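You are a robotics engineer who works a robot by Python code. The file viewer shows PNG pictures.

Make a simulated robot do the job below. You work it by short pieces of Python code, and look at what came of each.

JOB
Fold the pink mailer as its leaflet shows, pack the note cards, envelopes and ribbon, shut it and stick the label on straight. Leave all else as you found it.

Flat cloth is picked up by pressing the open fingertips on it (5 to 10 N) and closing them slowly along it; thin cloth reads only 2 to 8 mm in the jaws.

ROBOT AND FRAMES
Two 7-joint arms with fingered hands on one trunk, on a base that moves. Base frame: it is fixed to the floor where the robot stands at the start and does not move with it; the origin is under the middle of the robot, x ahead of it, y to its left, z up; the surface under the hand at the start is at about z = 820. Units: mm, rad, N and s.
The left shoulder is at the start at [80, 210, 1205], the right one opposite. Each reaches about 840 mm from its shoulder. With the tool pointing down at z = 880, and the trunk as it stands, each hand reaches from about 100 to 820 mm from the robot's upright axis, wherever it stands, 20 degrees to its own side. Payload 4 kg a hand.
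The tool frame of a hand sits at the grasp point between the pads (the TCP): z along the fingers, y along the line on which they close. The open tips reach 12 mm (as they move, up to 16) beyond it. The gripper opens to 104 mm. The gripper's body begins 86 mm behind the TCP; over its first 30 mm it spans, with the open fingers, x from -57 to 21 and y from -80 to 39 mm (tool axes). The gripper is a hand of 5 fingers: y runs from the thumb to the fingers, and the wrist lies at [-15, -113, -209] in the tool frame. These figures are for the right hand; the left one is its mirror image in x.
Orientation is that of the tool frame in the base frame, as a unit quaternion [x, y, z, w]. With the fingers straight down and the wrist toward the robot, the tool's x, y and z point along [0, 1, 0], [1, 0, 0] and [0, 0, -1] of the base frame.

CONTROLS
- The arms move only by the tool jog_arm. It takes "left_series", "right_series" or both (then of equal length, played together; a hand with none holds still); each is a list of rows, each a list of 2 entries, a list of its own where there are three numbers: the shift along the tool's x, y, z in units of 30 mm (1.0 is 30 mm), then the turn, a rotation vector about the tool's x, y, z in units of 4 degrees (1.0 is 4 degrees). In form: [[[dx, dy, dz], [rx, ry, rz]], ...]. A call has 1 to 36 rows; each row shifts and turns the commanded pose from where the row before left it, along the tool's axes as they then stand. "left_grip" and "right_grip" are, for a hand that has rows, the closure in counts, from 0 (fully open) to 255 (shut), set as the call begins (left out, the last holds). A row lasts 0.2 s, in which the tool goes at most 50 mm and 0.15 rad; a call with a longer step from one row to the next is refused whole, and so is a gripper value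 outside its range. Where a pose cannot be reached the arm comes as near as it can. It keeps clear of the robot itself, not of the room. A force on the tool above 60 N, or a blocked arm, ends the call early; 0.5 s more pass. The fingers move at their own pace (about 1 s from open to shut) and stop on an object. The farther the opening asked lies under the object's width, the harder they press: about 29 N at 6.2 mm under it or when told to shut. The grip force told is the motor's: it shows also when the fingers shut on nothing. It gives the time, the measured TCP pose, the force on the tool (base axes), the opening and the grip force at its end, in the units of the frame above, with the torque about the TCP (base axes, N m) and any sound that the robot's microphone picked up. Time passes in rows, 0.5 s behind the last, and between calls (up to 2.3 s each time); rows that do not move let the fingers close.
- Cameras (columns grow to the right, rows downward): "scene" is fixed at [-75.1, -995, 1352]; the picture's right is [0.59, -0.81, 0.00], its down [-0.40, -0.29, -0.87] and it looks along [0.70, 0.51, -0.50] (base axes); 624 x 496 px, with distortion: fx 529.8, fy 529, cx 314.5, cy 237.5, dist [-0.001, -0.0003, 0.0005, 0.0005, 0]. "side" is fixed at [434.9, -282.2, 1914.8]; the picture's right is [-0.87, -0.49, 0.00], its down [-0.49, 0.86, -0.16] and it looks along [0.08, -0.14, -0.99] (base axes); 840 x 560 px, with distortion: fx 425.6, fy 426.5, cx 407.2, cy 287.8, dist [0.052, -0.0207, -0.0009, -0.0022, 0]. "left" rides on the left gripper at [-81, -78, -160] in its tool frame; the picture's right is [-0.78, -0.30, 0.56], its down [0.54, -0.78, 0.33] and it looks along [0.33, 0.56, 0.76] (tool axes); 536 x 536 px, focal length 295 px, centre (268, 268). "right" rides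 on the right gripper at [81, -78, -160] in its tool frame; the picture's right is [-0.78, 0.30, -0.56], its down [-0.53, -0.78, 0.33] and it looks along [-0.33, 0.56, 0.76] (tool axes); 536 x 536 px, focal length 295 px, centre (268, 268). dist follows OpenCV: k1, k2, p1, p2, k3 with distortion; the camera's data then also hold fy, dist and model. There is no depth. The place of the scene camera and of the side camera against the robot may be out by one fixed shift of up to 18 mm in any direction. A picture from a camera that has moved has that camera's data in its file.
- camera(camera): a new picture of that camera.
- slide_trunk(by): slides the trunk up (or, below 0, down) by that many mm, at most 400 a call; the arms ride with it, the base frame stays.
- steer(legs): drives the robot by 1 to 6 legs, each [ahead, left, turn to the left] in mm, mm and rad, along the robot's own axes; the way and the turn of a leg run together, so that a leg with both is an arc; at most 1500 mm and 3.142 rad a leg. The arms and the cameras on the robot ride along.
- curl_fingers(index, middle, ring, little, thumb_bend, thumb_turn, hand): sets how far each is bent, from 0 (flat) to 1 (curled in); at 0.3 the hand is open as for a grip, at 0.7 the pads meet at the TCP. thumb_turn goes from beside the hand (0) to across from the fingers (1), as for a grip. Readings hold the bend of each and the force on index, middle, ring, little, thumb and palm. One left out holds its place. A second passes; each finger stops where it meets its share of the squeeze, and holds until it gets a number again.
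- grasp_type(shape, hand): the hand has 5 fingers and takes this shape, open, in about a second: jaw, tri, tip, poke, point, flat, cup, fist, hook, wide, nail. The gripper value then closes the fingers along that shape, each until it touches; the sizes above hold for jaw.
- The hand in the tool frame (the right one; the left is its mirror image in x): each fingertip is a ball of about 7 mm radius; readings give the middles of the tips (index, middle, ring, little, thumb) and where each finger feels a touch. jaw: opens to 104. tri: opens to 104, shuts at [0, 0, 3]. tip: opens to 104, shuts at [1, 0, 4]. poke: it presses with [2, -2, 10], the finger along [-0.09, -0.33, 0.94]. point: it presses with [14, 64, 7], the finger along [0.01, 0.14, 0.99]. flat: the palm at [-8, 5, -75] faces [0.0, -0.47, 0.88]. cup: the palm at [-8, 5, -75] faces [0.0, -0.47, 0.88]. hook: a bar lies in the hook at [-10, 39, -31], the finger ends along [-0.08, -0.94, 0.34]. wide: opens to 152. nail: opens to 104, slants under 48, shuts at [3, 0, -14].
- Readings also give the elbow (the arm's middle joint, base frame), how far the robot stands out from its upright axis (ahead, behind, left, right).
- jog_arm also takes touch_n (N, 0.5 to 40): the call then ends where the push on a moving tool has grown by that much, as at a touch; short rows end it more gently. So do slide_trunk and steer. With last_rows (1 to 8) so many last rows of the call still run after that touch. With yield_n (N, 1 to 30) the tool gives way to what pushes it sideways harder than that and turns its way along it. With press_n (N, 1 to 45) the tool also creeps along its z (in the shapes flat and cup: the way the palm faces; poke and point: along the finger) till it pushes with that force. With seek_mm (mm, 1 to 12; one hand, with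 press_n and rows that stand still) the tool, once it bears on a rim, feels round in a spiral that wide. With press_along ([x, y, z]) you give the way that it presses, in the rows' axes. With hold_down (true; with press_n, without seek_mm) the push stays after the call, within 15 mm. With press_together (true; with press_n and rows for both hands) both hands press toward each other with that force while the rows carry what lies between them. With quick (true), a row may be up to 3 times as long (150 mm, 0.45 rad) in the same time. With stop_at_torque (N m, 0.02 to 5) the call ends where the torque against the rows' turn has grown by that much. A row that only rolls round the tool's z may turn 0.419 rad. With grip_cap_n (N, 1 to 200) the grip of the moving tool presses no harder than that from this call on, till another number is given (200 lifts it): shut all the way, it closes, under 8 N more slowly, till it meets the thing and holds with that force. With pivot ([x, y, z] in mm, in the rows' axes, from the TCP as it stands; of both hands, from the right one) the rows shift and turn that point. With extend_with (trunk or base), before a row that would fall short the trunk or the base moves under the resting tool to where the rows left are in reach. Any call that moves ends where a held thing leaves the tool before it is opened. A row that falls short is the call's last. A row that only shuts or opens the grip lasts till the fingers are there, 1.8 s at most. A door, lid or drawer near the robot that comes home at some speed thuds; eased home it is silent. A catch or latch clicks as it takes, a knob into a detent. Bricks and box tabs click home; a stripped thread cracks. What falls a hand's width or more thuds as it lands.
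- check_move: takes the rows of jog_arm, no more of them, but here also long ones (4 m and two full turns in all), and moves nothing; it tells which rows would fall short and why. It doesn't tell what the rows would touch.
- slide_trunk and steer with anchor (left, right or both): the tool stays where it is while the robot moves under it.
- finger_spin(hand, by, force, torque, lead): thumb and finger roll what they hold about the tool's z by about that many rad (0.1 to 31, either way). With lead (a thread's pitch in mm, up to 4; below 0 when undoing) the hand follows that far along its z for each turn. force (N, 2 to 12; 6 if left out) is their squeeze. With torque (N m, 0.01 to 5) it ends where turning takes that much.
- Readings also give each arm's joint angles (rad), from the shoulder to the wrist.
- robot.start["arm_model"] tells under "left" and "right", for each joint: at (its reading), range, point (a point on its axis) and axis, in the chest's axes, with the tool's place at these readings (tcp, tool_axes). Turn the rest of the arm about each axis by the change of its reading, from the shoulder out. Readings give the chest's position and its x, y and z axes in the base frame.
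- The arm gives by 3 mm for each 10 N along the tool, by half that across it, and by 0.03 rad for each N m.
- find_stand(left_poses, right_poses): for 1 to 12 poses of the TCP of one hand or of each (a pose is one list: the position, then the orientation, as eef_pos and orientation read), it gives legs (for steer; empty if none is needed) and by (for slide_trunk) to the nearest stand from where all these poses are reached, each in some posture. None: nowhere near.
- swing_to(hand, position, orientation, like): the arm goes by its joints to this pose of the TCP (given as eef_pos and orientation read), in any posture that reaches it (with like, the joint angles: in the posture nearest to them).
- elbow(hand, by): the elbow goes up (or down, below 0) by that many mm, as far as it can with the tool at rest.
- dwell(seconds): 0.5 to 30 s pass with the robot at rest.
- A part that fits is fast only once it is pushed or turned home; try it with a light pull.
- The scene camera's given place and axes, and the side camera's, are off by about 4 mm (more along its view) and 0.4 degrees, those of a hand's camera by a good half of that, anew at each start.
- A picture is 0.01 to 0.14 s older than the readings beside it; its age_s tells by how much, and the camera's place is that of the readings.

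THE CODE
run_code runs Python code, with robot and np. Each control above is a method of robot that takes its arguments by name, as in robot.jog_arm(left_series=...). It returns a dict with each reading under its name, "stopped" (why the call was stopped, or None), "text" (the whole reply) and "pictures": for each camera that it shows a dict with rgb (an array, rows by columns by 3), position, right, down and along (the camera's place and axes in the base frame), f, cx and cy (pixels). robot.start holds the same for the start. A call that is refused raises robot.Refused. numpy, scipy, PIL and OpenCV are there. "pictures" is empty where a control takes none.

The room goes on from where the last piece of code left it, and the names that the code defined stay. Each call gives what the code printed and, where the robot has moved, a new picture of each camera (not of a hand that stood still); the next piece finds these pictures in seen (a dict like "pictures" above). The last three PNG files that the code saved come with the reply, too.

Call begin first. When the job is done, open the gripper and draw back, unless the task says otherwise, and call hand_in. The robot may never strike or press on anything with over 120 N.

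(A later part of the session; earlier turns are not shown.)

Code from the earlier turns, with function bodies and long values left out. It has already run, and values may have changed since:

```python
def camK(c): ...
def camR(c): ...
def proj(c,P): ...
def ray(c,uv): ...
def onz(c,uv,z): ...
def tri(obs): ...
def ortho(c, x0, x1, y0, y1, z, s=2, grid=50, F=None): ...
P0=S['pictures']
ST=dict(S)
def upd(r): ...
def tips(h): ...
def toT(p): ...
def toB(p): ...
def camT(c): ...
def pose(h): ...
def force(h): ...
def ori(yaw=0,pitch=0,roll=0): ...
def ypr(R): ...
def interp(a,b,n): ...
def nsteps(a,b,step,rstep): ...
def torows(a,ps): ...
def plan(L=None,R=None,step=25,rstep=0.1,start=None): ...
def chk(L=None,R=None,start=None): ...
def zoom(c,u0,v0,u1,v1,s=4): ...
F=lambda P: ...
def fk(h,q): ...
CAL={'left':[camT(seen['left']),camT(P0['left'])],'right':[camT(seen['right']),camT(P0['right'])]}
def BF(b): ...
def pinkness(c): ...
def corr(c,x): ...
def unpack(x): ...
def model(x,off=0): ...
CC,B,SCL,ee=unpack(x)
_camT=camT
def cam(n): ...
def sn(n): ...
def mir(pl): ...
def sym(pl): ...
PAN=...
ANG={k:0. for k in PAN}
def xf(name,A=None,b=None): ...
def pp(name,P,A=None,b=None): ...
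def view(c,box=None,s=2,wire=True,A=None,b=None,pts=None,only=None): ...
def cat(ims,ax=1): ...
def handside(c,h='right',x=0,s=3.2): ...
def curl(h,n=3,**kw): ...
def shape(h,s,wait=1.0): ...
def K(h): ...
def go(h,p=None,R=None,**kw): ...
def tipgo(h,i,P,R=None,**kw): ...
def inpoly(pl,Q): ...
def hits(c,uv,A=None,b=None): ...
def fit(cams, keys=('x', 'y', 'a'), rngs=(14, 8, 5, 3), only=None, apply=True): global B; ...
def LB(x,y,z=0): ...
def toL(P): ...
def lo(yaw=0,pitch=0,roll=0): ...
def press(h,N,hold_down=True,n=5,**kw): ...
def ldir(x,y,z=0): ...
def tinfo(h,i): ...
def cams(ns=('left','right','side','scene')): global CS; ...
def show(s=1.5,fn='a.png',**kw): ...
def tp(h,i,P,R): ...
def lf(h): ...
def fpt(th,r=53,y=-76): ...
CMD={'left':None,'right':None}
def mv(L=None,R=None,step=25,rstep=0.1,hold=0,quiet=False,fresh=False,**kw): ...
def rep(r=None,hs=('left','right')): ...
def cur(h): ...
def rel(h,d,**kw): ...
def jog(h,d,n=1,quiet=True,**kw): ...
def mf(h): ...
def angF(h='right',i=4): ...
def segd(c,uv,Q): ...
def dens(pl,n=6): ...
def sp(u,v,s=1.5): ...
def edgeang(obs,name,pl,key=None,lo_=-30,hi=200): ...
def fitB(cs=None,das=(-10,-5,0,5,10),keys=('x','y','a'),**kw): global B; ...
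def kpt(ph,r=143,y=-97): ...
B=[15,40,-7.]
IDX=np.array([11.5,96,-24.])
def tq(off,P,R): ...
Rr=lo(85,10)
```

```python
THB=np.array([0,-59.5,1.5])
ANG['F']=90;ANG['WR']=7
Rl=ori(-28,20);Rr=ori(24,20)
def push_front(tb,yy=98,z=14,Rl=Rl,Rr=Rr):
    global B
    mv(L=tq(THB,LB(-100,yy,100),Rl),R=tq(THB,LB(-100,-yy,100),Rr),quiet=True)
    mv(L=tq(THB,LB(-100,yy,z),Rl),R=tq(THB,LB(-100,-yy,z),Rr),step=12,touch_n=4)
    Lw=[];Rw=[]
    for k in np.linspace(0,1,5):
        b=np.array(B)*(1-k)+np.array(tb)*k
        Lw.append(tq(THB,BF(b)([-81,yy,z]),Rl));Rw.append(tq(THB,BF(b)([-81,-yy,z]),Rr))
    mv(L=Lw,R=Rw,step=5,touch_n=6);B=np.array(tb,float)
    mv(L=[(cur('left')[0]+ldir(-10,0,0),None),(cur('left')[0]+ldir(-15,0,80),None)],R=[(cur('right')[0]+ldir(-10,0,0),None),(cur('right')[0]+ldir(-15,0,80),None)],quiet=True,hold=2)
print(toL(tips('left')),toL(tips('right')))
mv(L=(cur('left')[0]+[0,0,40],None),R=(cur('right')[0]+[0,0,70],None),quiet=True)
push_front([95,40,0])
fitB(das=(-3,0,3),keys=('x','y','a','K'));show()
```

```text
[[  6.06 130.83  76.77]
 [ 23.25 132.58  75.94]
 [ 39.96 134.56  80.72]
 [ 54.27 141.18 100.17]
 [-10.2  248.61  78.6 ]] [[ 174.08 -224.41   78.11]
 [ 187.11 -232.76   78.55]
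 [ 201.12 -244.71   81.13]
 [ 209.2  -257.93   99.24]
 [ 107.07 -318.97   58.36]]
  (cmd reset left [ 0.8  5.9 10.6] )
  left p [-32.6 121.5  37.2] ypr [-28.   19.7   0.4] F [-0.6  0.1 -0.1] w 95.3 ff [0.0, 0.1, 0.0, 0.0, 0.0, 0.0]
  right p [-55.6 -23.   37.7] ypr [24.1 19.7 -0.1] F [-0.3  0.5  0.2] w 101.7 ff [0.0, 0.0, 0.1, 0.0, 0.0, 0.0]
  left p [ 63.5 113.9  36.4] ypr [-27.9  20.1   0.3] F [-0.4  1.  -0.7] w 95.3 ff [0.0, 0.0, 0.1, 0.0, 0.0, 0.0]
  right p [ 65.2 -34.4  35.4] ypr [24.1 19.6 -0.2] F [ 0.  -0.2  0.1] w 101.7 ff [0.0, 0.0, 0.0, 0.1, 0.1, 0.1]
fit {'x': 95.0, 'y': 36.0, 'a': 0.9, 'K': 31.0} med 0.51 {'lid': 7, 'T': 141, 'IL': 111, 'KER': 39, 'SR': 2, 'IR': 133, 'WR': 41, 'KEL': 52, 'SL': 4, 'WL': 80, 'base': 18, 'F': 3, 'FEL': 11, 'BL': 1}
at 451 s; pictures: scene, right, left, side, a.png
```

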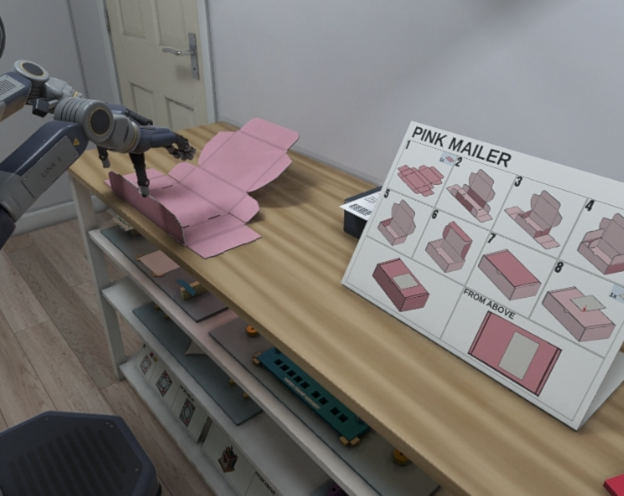

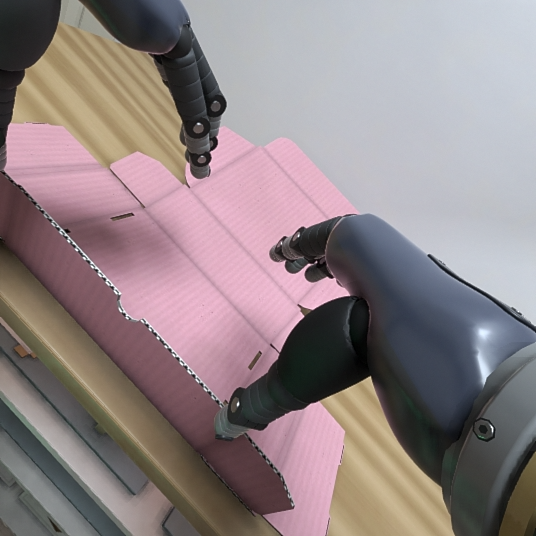

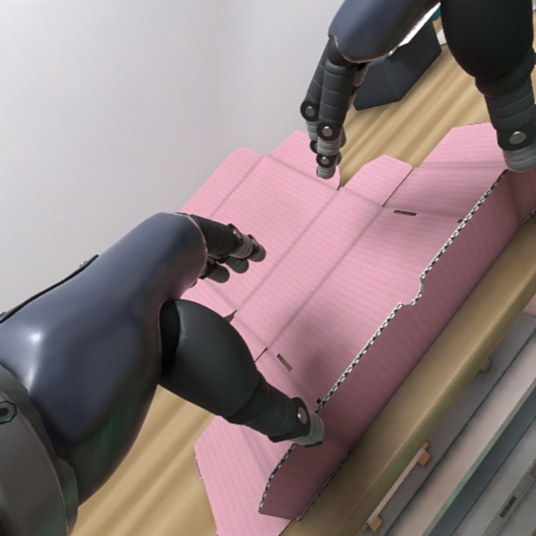

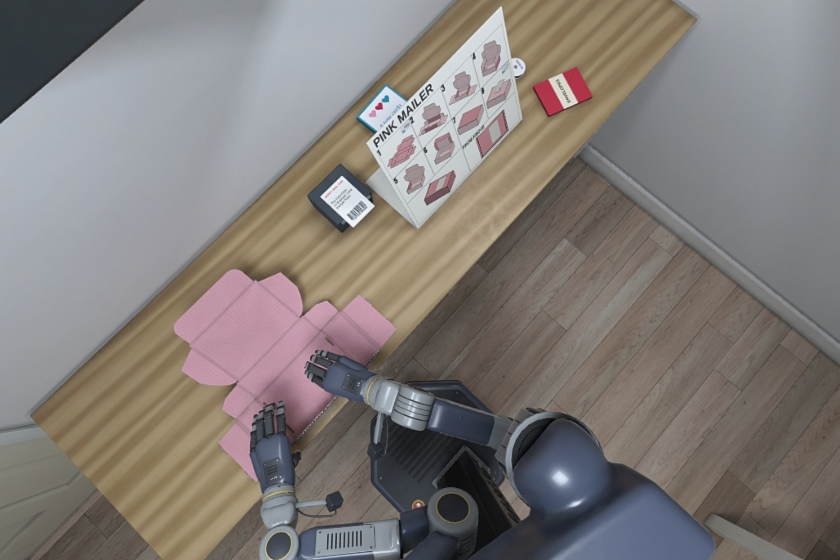

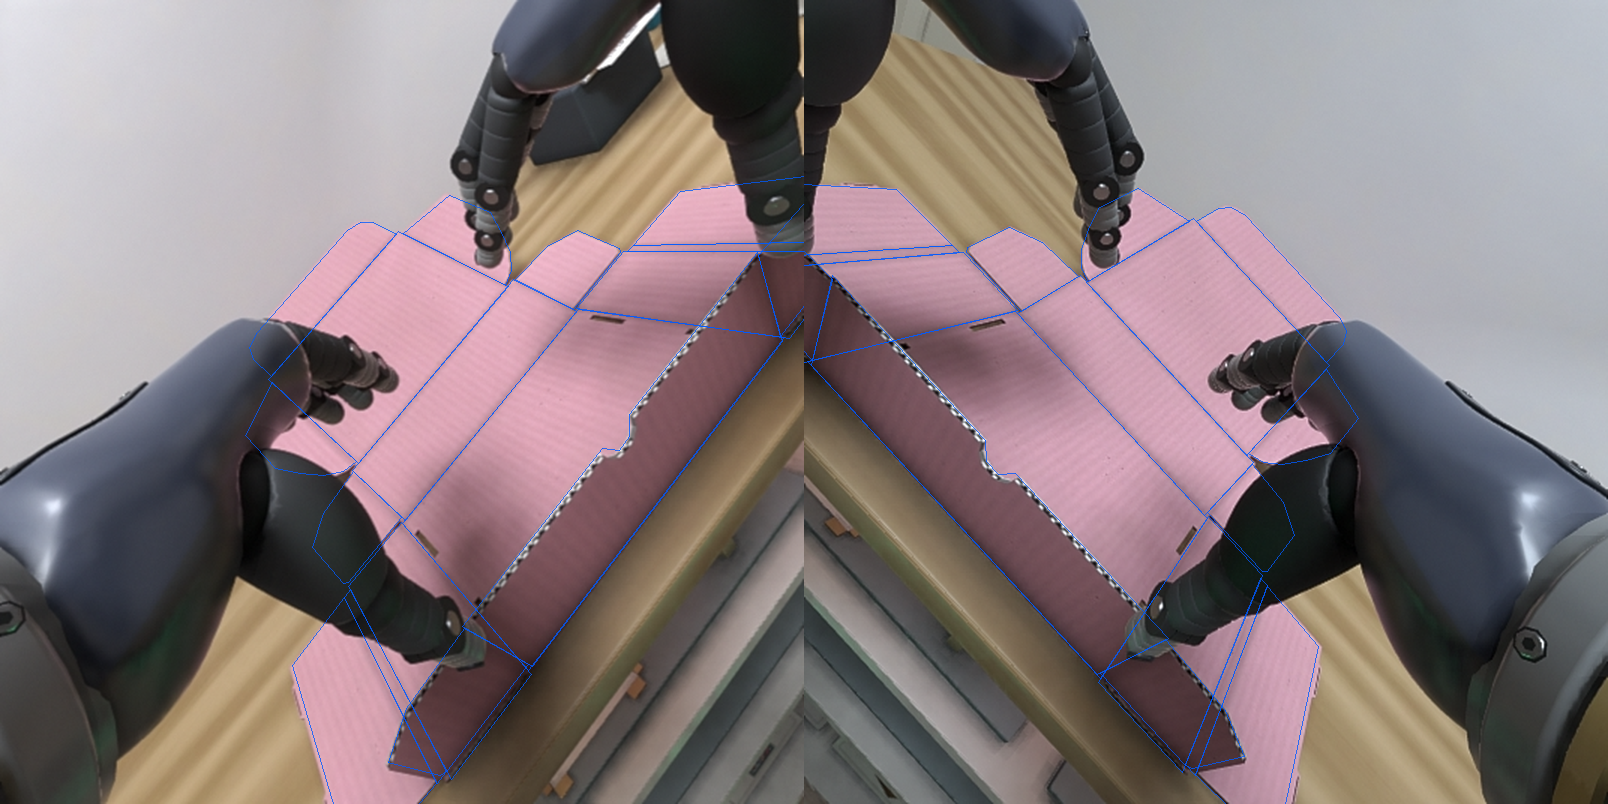

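```python
mv(R=[(cur('right')[0]+[0,-120,30],None),([120,-260,150],ori(45,10))],quiet=True)
go('left',LB(-53,-8,105),lo(0,1),quiet=True,left_grip=140,hold=2)
print(ST['left_elbow'],toT(ST['left_elbow']),ST['left_joint angles'])
go('left',LB(-53,-8,22),lo(0,1),step=10,touch_n=4);print(toL(tips('left')))
jog('left',[0,0,-15],10,touch_n=4)
press('left',18);print(toL(tips('left')))
curl('right',index=0.0,middle=0.0,ring=0.0,little=0.0,thumb_bend=0.0,thumb_turn=0.0,n=4);print(ST['right_fingertips'])
Rr=lo(58,10)
w=[tq(IDX,kpt(8,125,-215)+[0,0,40],Rr),tq(IDX,kpt(8,125,-215),Rr),tq(IDX,kpt(8,125,-97),Rr)]
chk(R=w+[tq(IDX,kpt(a,125),lo(y,10)) for a,y in((40,68),(70,82),(100,85),(130,85))])
mv(R=w,step=10,touch_n=3);tinfo('right',0)
fit(cams(),keys=('x','y','a','K'));show()
```

```text
[142.3, -90.2, 1144.1] [-361.39  -53.95  324.1 ] [1.304, -1.166, -1.278, 2.033, -0.876, -0.871, -0.332]
  left p [42.4 27.8 22.8] ypr [0.9 0.9 0.2] F [ 1.  -0.1 -0.2] w 47.4 ff [0.0, 0.0, 0.1, 0.1, 0.0, 0.0]
[[-22.56 -14.04  19.84]
 [-22.34   3.76  19.4 ]
 [-20.98  20.25  22.97]
 [-20.35  35.61  35.23]
 [-84.15  -7.69  19.42]]
  left p [41.8 26.5 14.9] ypr [0.9 1.3 0.1] F [ 0.  -0.2  1.2] w 47.5 ff [1.5, 0.2, 0.0, 0.0, 0.0, 0.0]
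  STOPPED: stopped in row 9 (left hand): the force on the tool changed by as much as was asked; the c
  left p [42.7 28.7 13.1] ypr [ 1.1  2.4 -0.3] F [-2.4 -1.3 16.9] w 46.8 ff [10.2, 7.1, 0.0, 0.0, 0.1, 0.0]
[[-23.23 -12.15  10.45]
 [-22.63   4.45  11.49]
 [-20.79  21.27  13.88]
 [-20.55  36.74  26.02]
 [-84.63  -6.66   8.75]]
[[11.8, 95.6, -25.6], [-11.0, 105.5, -20.2], [-31.2, 98.3, -23.5], [-53.5, 76.3, -36.6], [107.3, -45.3, -88.7]]
every row is in reach
right fingertips at the last pose, as now bent (base frame): [[583.0, -204.0, 924.0], [608.0, -201.0, 921.0], [626.0, -216.0, 924.0], [638.0, -245.0, 932.0], [447.0, -318.0, 962.0]]
  right p [ 260.6 -258.6  -11.9] ypr [58.1  9.7  0.3] F [ 0.6 -0.3  0.9] w 167.4 ff [0.0, 0.0, 0.1, 0.0, 0.1, 1.2]
  STOPPED: stopped in row 23 (right hand): the force on the tool changed by as much as was asked; the
   right tip [ 199.9 -215.4   29.5] touch [ 168.4 -256.1   62.8] F [ 0.6 -0.3  0.9] ff [0.0, 0.0, 0.1, 0.0, 0.1, 1.2]
fit {'x': 95.1, 'y': 36.0, 'a': 0.9, 'K': 31.1} med 0.55 {'base': 6, 'F': 18, 'T': 116, 'FEL': 12, 'SL': 7, 'WL': 92, 'KER': 35, 'IR': 109, 'WR': 34, 'KEL': 17, 'IL': 48, 'FER': 10, 'SR': 12, 'lid': 4}
at 481 s; pictures: scene, right, left, side, a.png
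```

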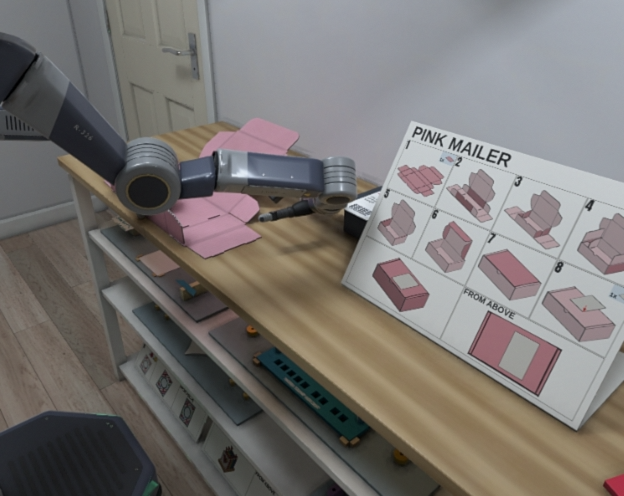

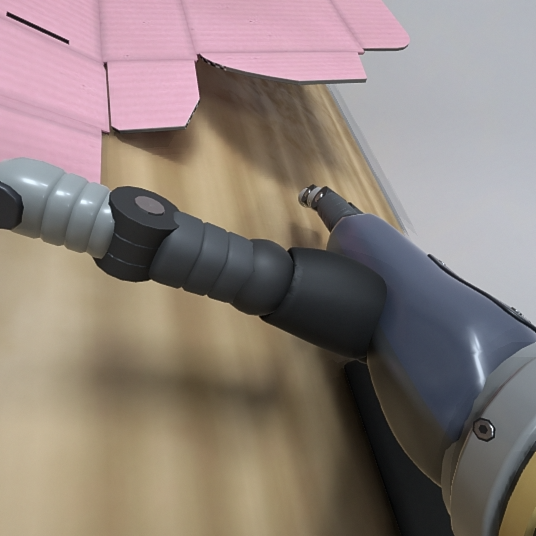

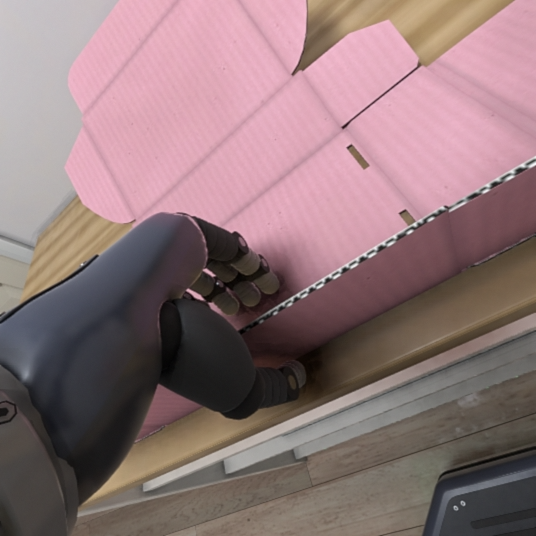

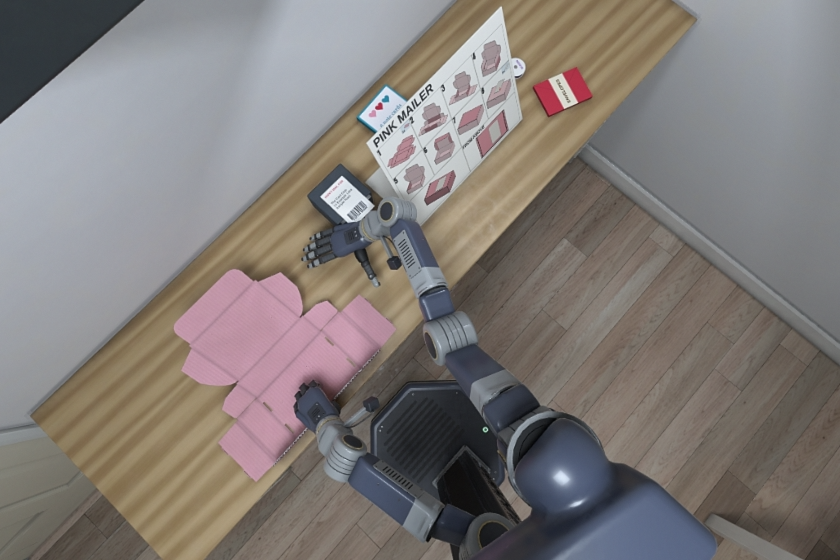

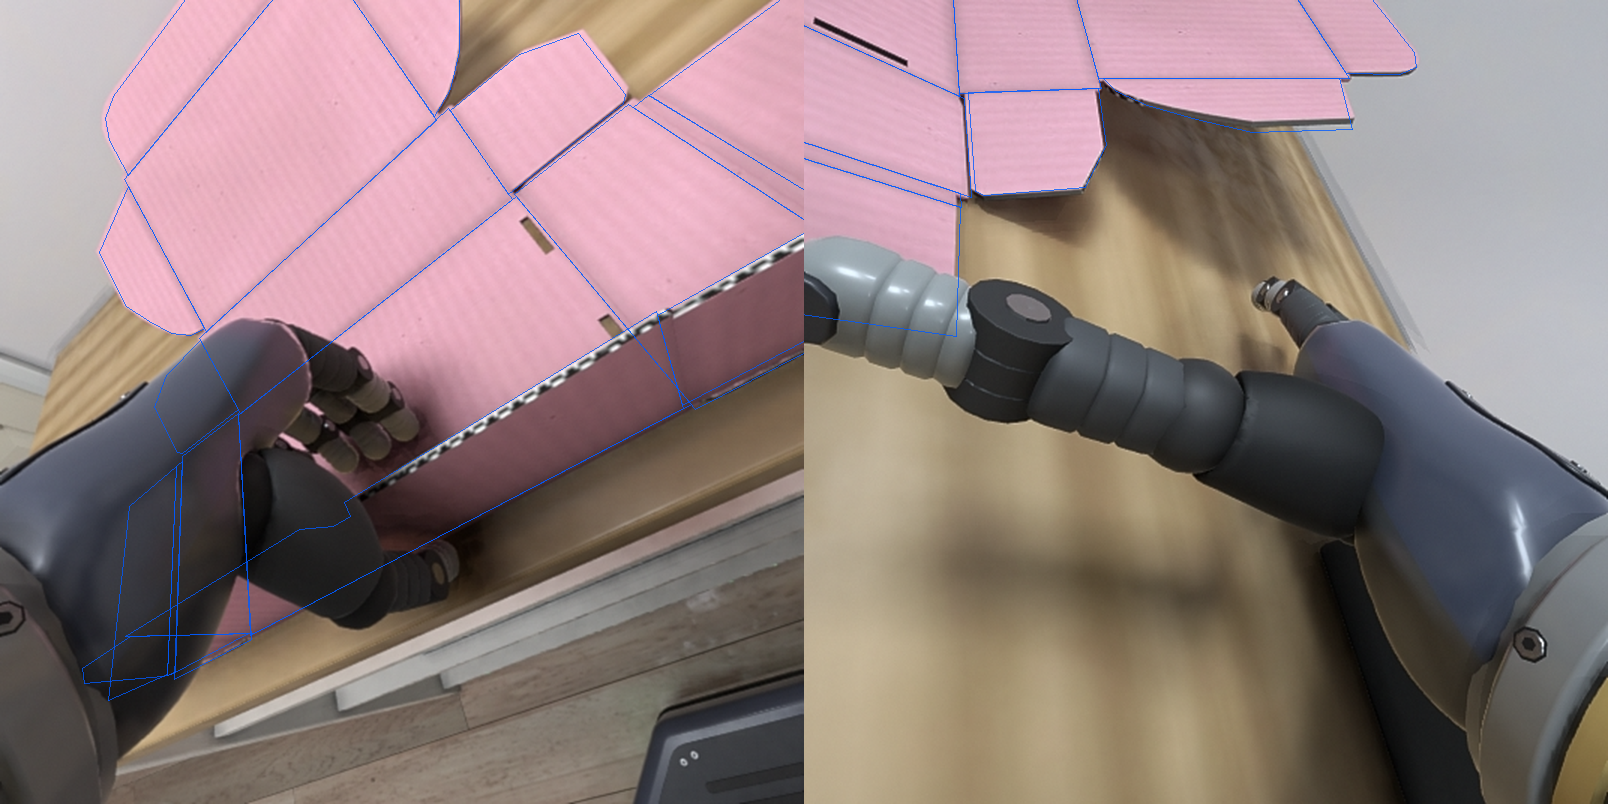

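```python
print(ST['right_touch'])
rel('right',[-3,3,14],step=5,quiet=True)
rel('right',[-40,30,10],step=8)
c=cam('side');c0=corr(_camT(P0['side']),CC['side']);s_=cam('scene');s0=corr(_camT(P0['scene']),CC['scene'])
cat([cat([zoom(c0,295,150,395,250,6),zoom(c,295,150,395,250,6)]),cat([zoom(s0,320,160,420,260,6),zoom(s_,320,160,420,260,6)])],0).save('a.png')
cr=corr(CAL['right'][4],CC['right']);cr2=corr(CAL['right'][3],CC['right'])
cat([view(cr,(330,110,536,310),4,wire=False),view(cr2,(270,336,476,536),4,wire=False)]).save('b.png')
```

```text
[[16.4, 50.7, -67.0], None, None, None, None]
  right p [ 216.2 -226.    13.7] ypr [58.1  9.9  0.5] F [ 1.1 -0.2  0.4] w 167.1 ff [0.0, 0.1, 0.1, 0.0, 0.0, 0.0]
at 485 s; pictures: scene, right, side, a.png, b.png
```

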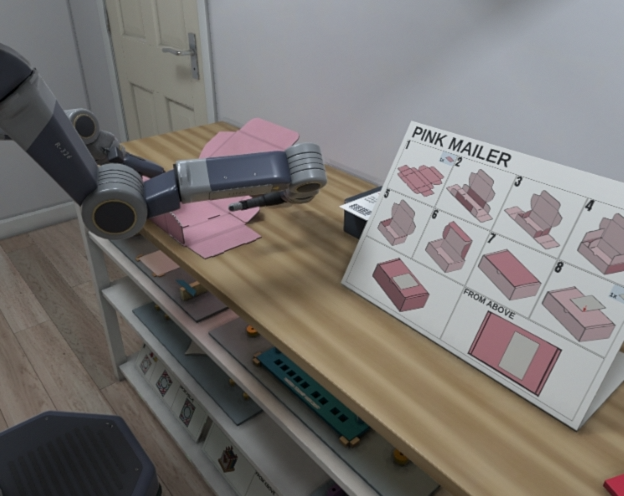

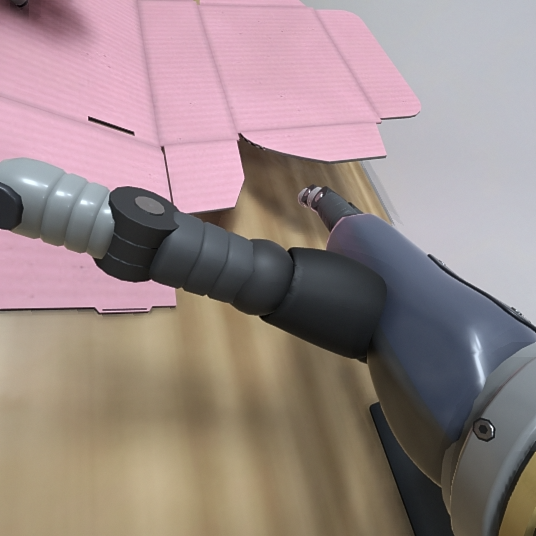

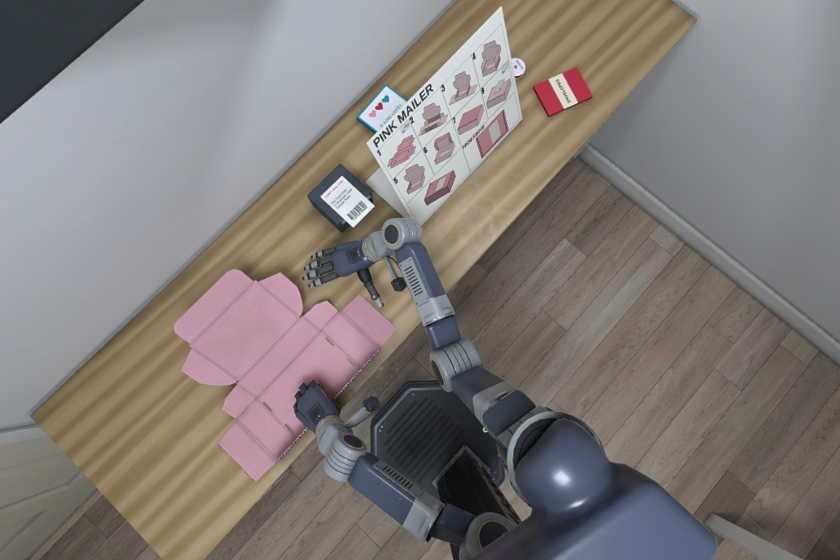

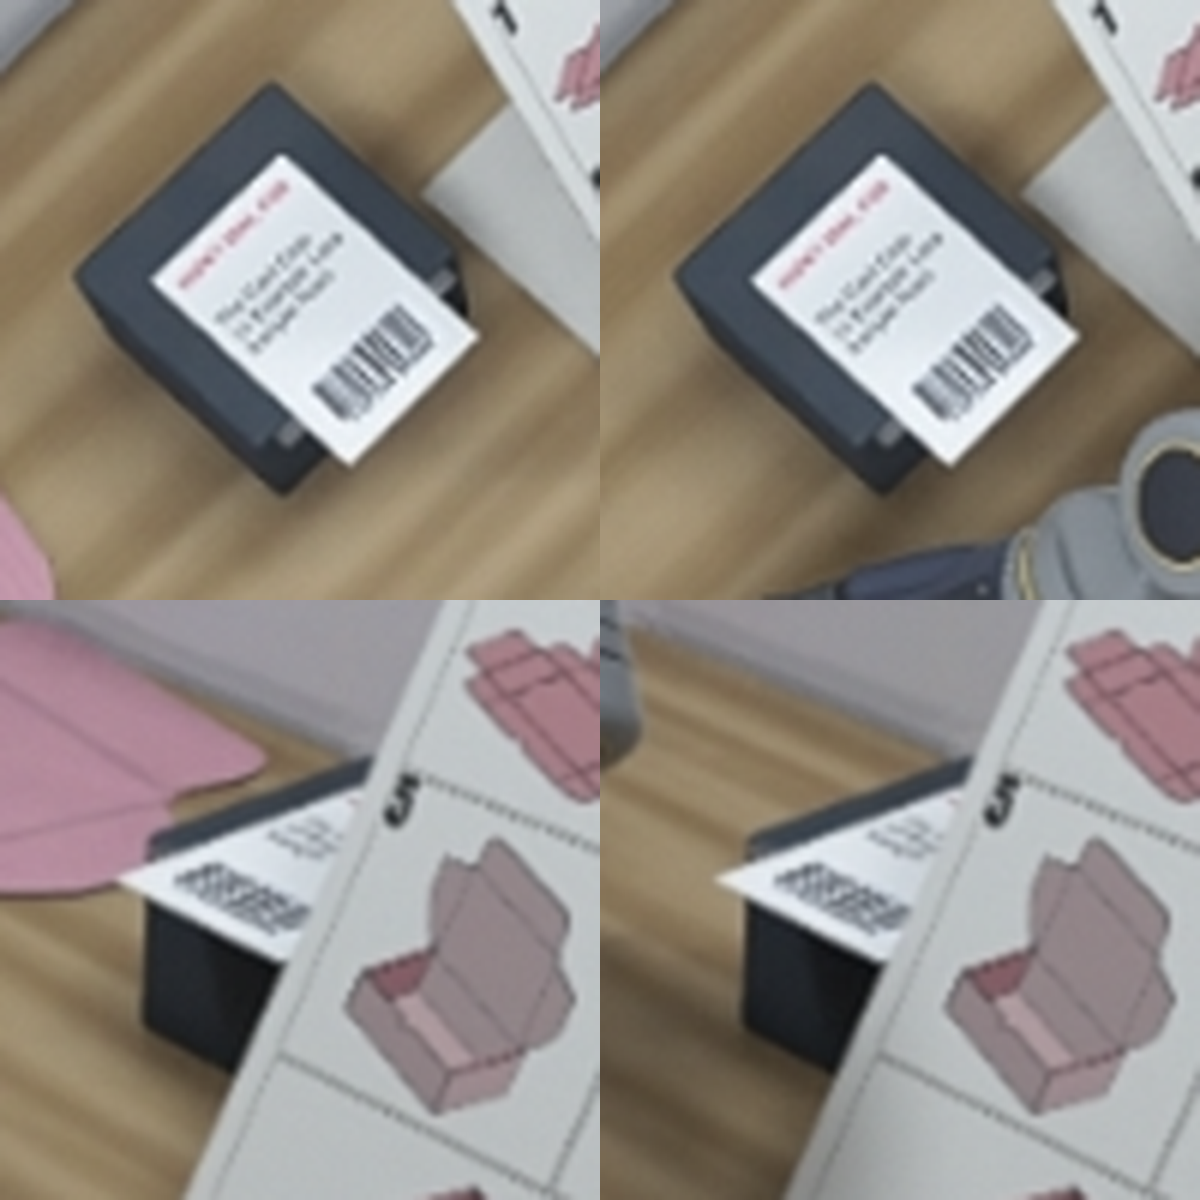

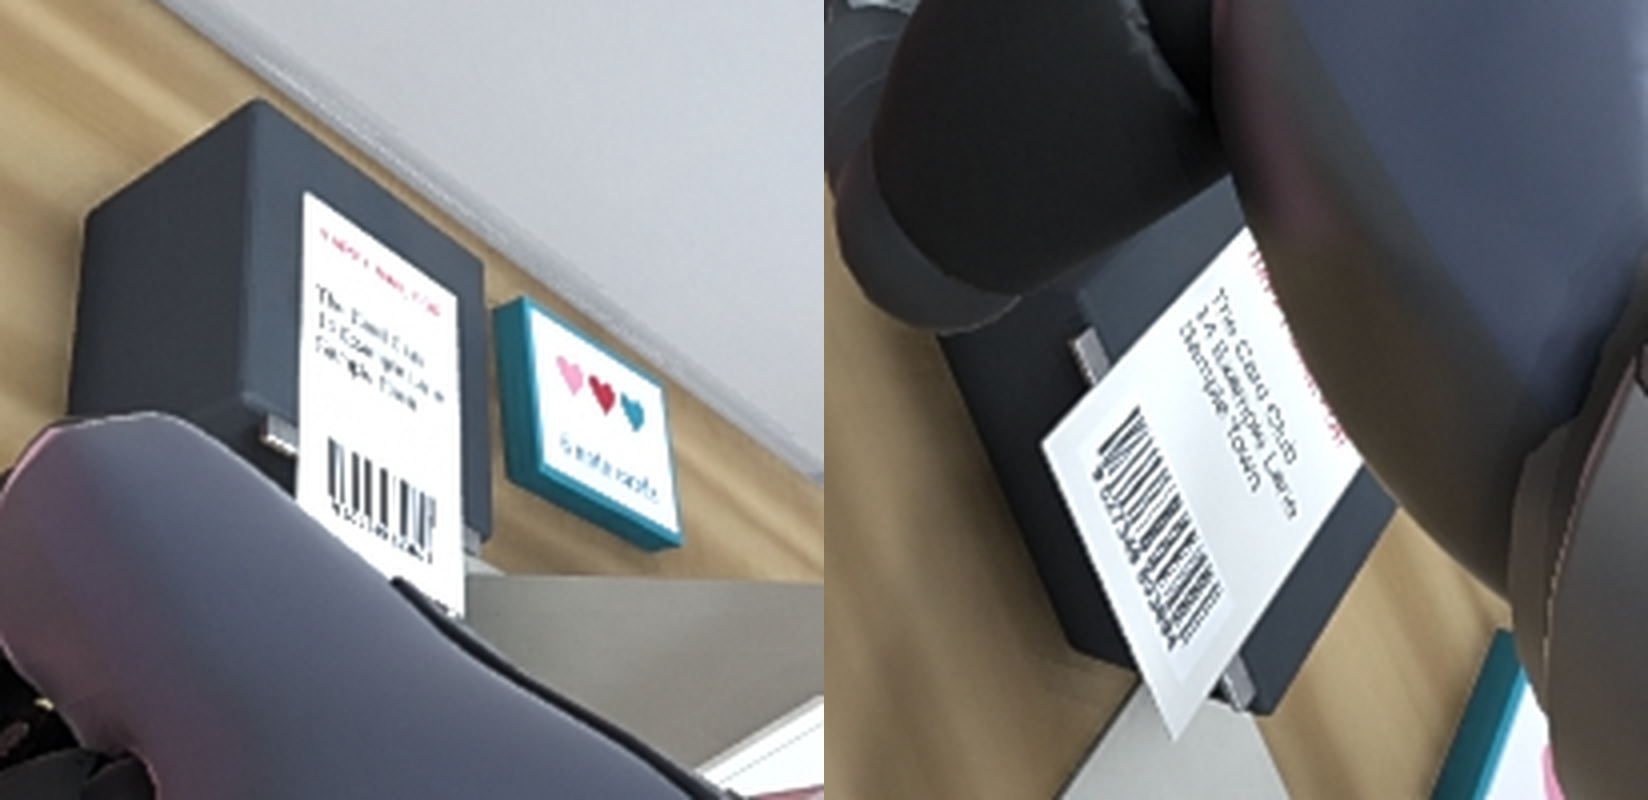

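```python
sd=lambda u,v:(c0,np.array([295+u/6,150+v/6]))
r1=lambda u,v:(cr,np.array([330+u/4,110+v/4]));r2=lambda u,v:(cr2,np.array([270+(u-824)/4,336+v/4]))
LAB={'bl':tri([sd(151,277),r1(304,192)]),'br':tri([sd(282,153),r1(457,293)]),'fl':tri([sd(351,466),r2(1041,441),(s0,np.array([320+117/6,160+279/6]))]),'fr':tri([sd(479,337),r2(1174,738)])}
DSP={'bl':tri([sd(75,275),r1(258,98)]),'br':tri([sd(272,80),r1(483,265)]),'fl':tri([sd(252,450),r1(243,403)])}
for k,v in {**{'lab'+k:v for k,v in LAB.items()},**{'dsp'+k:v for k,v in DSP.items()}}.items(): print(k,v[0],np.round(v[1],1))
TL,BL,BR=[tri([(s0,np.array(a)),(c0,np.array(b))])[0] for a,b in [((330+325/4,110+43/4),(290+306/4,572/4)),((330+47/4,110+692/4),(290+512/4,914/4)),((330+988/4,110+1283/4),(290+930/4,478/4))]]
print(TL,BL,BR,onz(c0,[(290+303/4,725/4)],0))
```

```text
labbl [ 394.47 -316.14   74.37] [0. 0.]
labbr [ 393.04 -391.48   76.8 ] [0.9 0.9]
labfl [ 277.7  -314.51   75.39] [0.8 1.1 1.3]
labfr [ 278.47 -391.28   73.27] [0.6 0.6]
dspbl [ 418.49 -294.92   73.51] [0.3 0.3]
dspbr [ 419.04 -413.     73.54] [0.4 0.4]
dspfl [ 310.33 -292.67   74.12] [1.5 1.5]
[ 323.72 -435.67  267.79] [ 172.71 -439.68    6.95] [ 174.97 -861.08    7.58] [[ 367.21 -441.05    0.  ]]
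at 485 s; pictures: none, as the robot has not moved
```

```python
def hand_spheres(h,ft=None):
    s=1 if h=='right' else -1; ft=np.array(ST[h+'_fingertips'] if ft is None else ft,float)*[s,1,1]; o=[]
    for x in(6,-16,-40):
        for y,z in((25,-82),(0,-94),(-25,-106),(-50,-116)): o.append(('palm',x,y,z,17))
    o+=[('flange',-15,-65,-145,38),('flange',-15,-90,-178,42),('wrist',-15,-113,-209,52),('cam',88,-84,-170,24),('cam',50,-85,-172,12)]
    for i,(x,y,z) in enumerate([(9,33,-80),(-11,37,-79),(-28,32,-80),(-44,26,-84)]):
        m=np.array([x,y,z],float);t=ft[i];d=np.linalg.norm(t-m);Lf=[88,92,88,80][i]
        u=(t-m)/d;nrm=np.array([0,u[2],-u[1]]);bul=0.85*np.sqrt(max(Lf**2-d**2,0))/2
        for k in np.linspace(0.2,1,6): o.append(('f%d'%i,*(m+(t-m)*k+nrm*bul*np.sin(np.pi*k**1.15)),8.5 if k<1 else 7))
    m=np.array([5,-27,-92.]);t=ft[4];d=np.linalg.norm(t-m);u=(t-m)/d;nrm=np.array([0,-u[2],u[1]]);bul=0.8*np.sqrt(max(100**2-d**2,0))/2
    for k,r_ in zip(np.linspace(0.15,1,7),(16,15,11,9,9,8,7)): o.append(('th',*(m+(t-m)*k+nrm*bul*np.sin(np.pi*k**1.3)),r_))
    return [a[0] for a in o],np.array([a[1:4] for a in o])*[s,1,1],np.array([a[4] for a in o],float)
def dbox(P,lo_,hi): 
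    q=np.maximum(np.array(lo_)-P,P-np.array(hi));return np.linalg.norm(np.maximum(q,0),axis=1)+np.minimum(q.max(1),0)
def dseg2(P,a,b):
    a=np.array(a,float);b=np.array(b,float);t=np.clip((P-a)@(b-a)/((b-a)@(b-a)),0,1);return np.linalg.norm(P-a-t[:,None]*(b-a),axis=1)
def dleaf(P):
    d=np.minimum(dseg2(P[:,[0,2]],(168,0),(324,268)),dseg2(P[:,[0,2]],(368,0),(324,268)));dy=np.maximum(np.maximum(P[:,1]+436,-863-P[:,1]),0);return np.hypot(d,dy)
def dpan(P,n,A=None):
    Rm,t=xf(n,A);Q=(P-t)@Rm;pl=np.array(PAN[n][3],float)
    e=np.min([dseg2(Q[:,:2],a,b) for a,b in zip(pl,np.roll(pl,-1,0))],0);e=np.where(inpoly(pl,Q[:,:2]),0,e);return np.hypot(e,Q[:,2])-1.5
OBST={'table':lambda P:dbox(P,(-4,-1400,-35),(535,520,0)),'wall':lambda P:540-P[:,0],'disp':lambda P:dbox(P,(306,-414,0),(420,-292,75)),'label':lambda P:dbox(P,(277,-392,73),(395,-314,76)),'leaf':dleaf}
def clr(h,ws,ft=None,panels=True,A=None,thr=12,n=4,start=None):
    nm,C,r_=hand_spheres(h,ft);ws=[ws] if isinstance(ws,tuple) else ws;ps=[];a=start
    for i,w in enumerate(ws):
        ps+=[(i,q) for q in(interp(a,w,n) if a is not None else [w])];a=w
    best={}
    for i,(p,R) in ps:
        P=p+C@R.T;fs=dict(OBST)
        if panels:
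            for k in PAN: fs[k]=(lambda P,k=k:dpan(P,k,A))
        for k,f in fs.items():
            d=f(P)-r_;j=int(np.argmin(d))
            if d[j]<thr and(k not in best or d[j]<best[k][0]): best[k]=(round(float(d[j]),1),nm[j],i)
    print('  clr',h,best);return best
Rr=lo(58,10)
w=[tq(IDX,kpt(14,120,-170),Rr),tq(IDX,kpt(13,122,-97),Rr)]
clr('right',w,start=pose('right'))
print(toL(tips('right')))
```

```text
clr right {'table': (9.6, 'f1', 1), 'WR': (-8.2, 'f0', 1)}
[[ 155.92 -182.15   55.39]
 [ 181.42 -184.92   50.57]
 [ 193.71 -202.84   53.38]
 [ 200.4  -235.15   62.68]
 [  -4.99 -256.63   94.33]]
at 485 s; pictures: none, as the robot has not moved
```

```python
w=[tq(IDX,kpt(11,118,-165),Rr),tq(IDX,kpt(11,122,-97),Rr)]
clr('right',w,start=pose('right'))
mv(R=w,step=8,touch_n=4);tinfo('right',0)
for a,y in [(30,65),(50,74),(70,82),(90,85),(105,85)]:
    mv(R=tq(IDX,kpt(a,124),lo(y,10)),step=5,hold=2,quiet=True);print(a,mf('right'),lf('left').round(1));tinfo('right',0)
ANG.update(K=98,lid=9,WR=20);cams();fit(list(CS.values()),only=['SR','IR','SL','IL','F','FEL','FER']);fit(list(CS.values()),keys=('K','lid'),only=['K','lid','T','WL','KEL','KER'],rngs=(25,14,8,5,3));show()
cat([view(CS['scene'],(80,40,340,270),3),view(CS['side'],(180,260,430,490),3)]).save('b.png')
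```

```text
clr right {'table': (4.6, 'f1', 0), 'WR': (-4.2, 'f0', 1)}
  right p [ 250.3 -142.4  -22.7] ypr [59.1  9.9  0.2] F [ 0.3  0.2 -0.8] w 167.2 ff [0.1, 0.0, 0.0, 0.0, 0.0, 0.0]
   right tip [189.8 -98.4  19.1] touch [ 159.  -139.8   52.1] F [ 0.3  0.2 -0.8] ff [0.1, 0.0, 0.0, 0.0, 0.0, 0.0]
30 [ 0.1 -0.6 -0.9] [ 1.  -0.2 20.7]
   right tip [185.3 -93.8  66.3] touch [ 150.4 -155.    99.4] F [ 1.4 -1.6 -0.3] ff [1.0, 0.1, 0.0, 0.0, 0.0, 0.0]
50 [ 0.9 -0.8 -1.4] [ 0.9 -1.3 19.5]
   right tip [153.4 -96.8  93.1] touch [ 136.6 -140.   124.6] F [ 1.  -0.9  0.4] ff [1.4, 0.0, 0.1, 0.0, 0.0, 0.1]
70 [ 0.7 -0.6 -0.6] [ 0.8  0.7 16.9]
   right tip [122.  -94.3 123.3] touch [ 113.3 -108.7  131.1] F [ 1.4 -1.2 -1.8] ff [2.0, 0.1, 0.0, 0.1, 0.0, 0.0]
90 [1.5 0.  0.4] [ 2.4 -0.6 18. ]
   right tip [ 71.  -98.4 127.1] touch [ 66.2 -99.9 125.7] F [2.  0.3 0.3] ff [1.4, 0.0, 0.1, 0.1, 0.0, 0.1]
105 [1.4 0.1 0.2] [ 0.6 -0.6 18. ]
   right tip [ 38.2 -93.1 131. ] touch [ 33.4 -92.6 129.7] F [ 1.1 -1.   1. ] ff [1.5, 0.0, 0.1, 0.0, 0.0, 0.1]
fit {'x': 95.5, 'y': 35.9, 'a': 0.8} med 0.89 {'SR': 14, 'IR': 103, 'F': 29, 'IL': 67, 'FER': 13, 'SL': 9, 'FEL': 12}
fit {'K': 104.1, 'lid': 6.8} med 0.99 {'KER': 39, 'lid': 35, 'T': 38, 'WL': 42, 'KEL': 20, 'K': 48}
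at 503 s; pictures: scene, right, side, a.png, b.png
```

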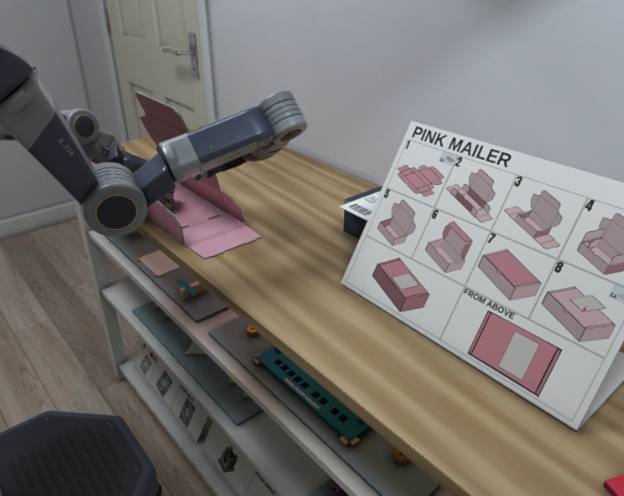

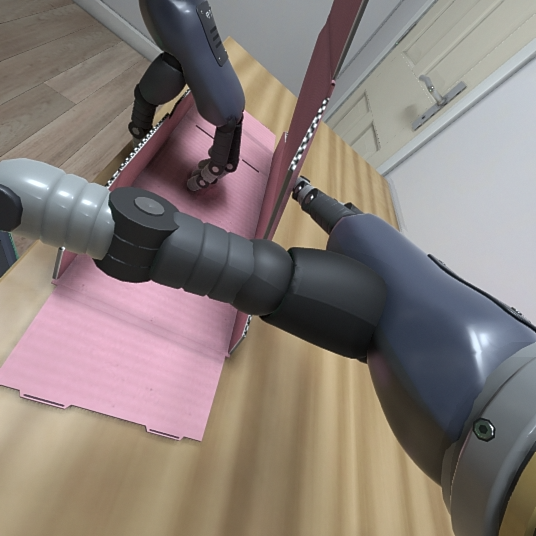

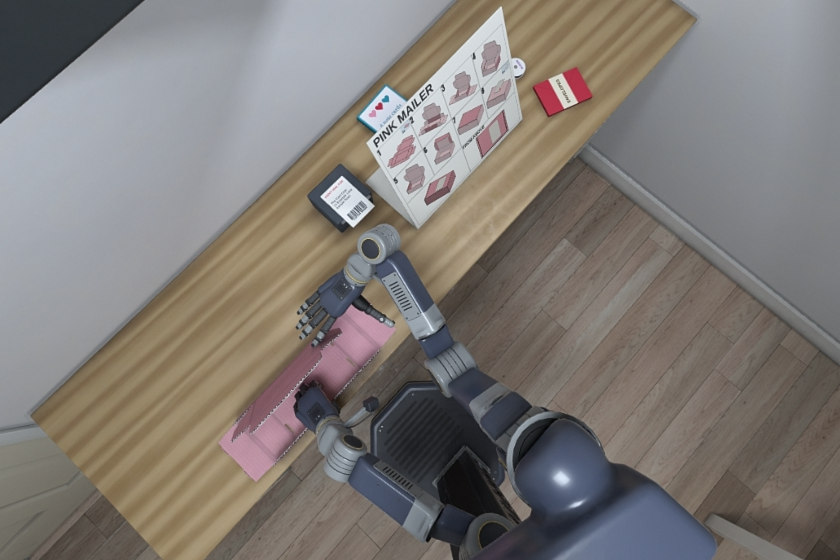

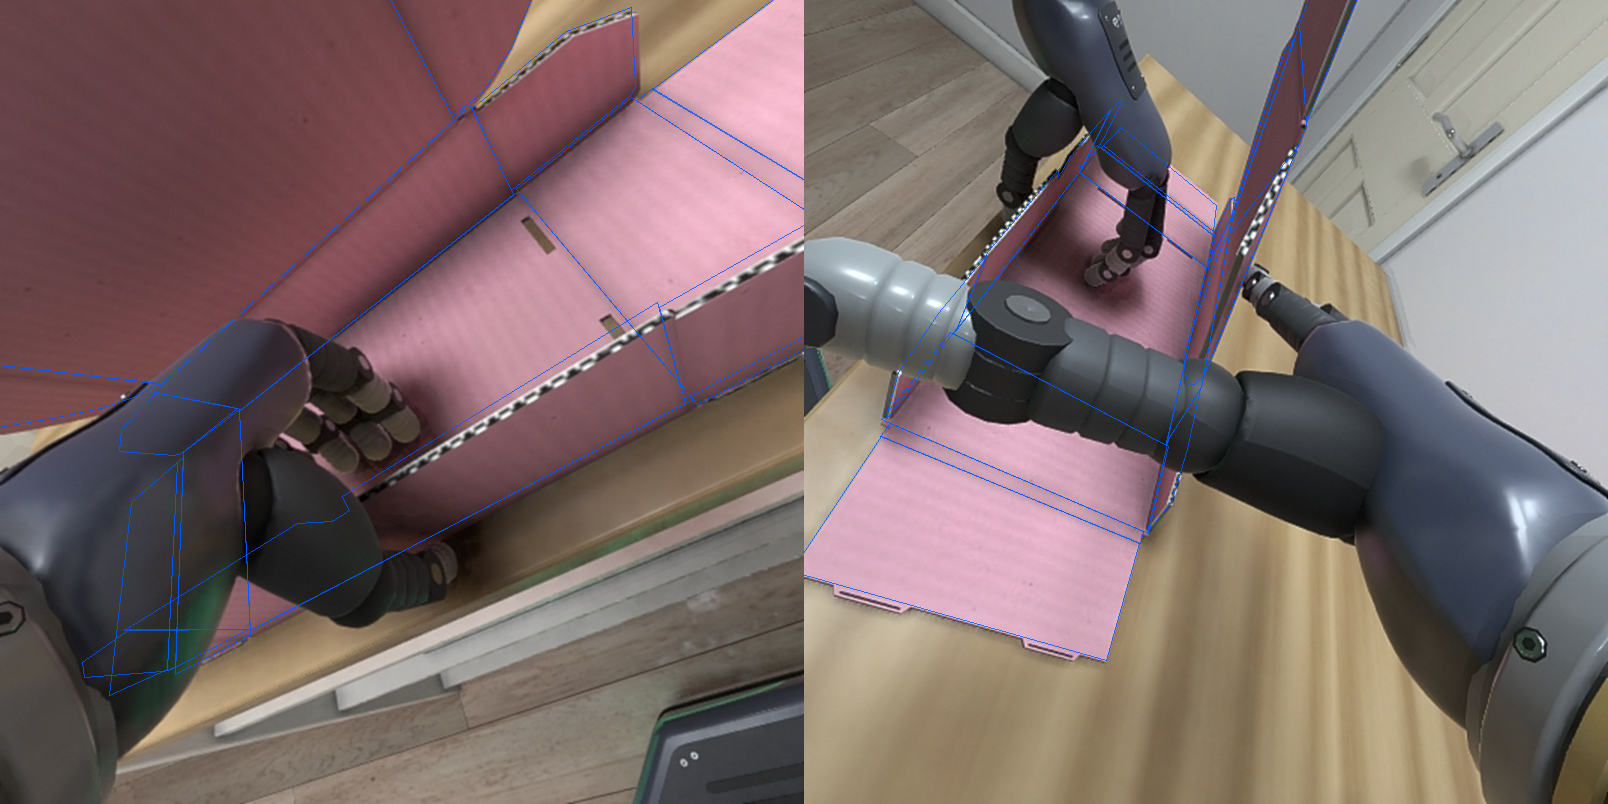

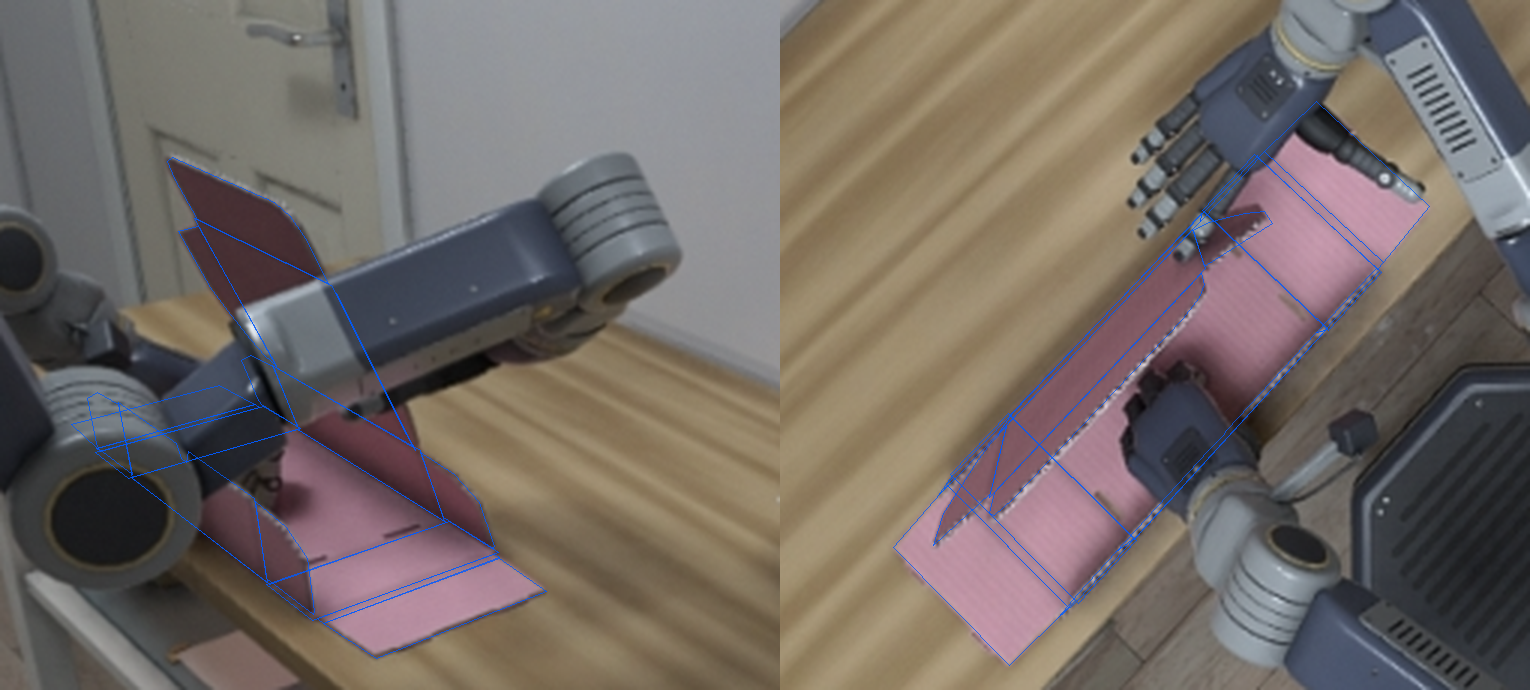

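```python
def fitK(): fit(cams(),keys=('K','lid'),only=['K','lid','T','WL','KEL','KER'],rngs=(14,8,5,3))
mv(R=tq(IDX,kpt(117,124),lo(85,10)),step=3,hold=3,quiet=True);print(mf('right'));tinfo('right',0)
ANG.update(K=115,lid=7);fitK()
mv(R=[tq(IDX,kpt(a,124),lo(85,10)) for a in(100,85,72)],step=5,hold=3,quiet=True);print(mf('right'))
ANG.update(K=90,lid=0,WR=12);fitK();show()
cat([view(CS['scene'],(80,40,340,270),3),view(CS['side'],(180,260,430,490),3)]).save('b.png')
```

```text
[1.  0.  0.5]
   right tip [  30.5 -101.8  116.3] touch [  26.1 -101.2  112.8] F [1.3 1.2 1.4] ff [1.0, 0.0, 0.1, 0.0, 0.0, 0.0]
fit {'K': 110.3, 'lid': 6.7} med 0.97 {'WL': 16, 'KER': 40, 'lid': 28, 'T': 7, 'KEL': 26, 'K': 41}
[ 0.2  0.3 -0.4]
fit {'K': 79.8, 'lid': 7.4} med 1.4 {'WL': 13, 'KEL': 32, 'KER': 22, 'lid': 5, 'T': 1}
at 511 s; pictures: scene, right, side, a.png, b.png
```

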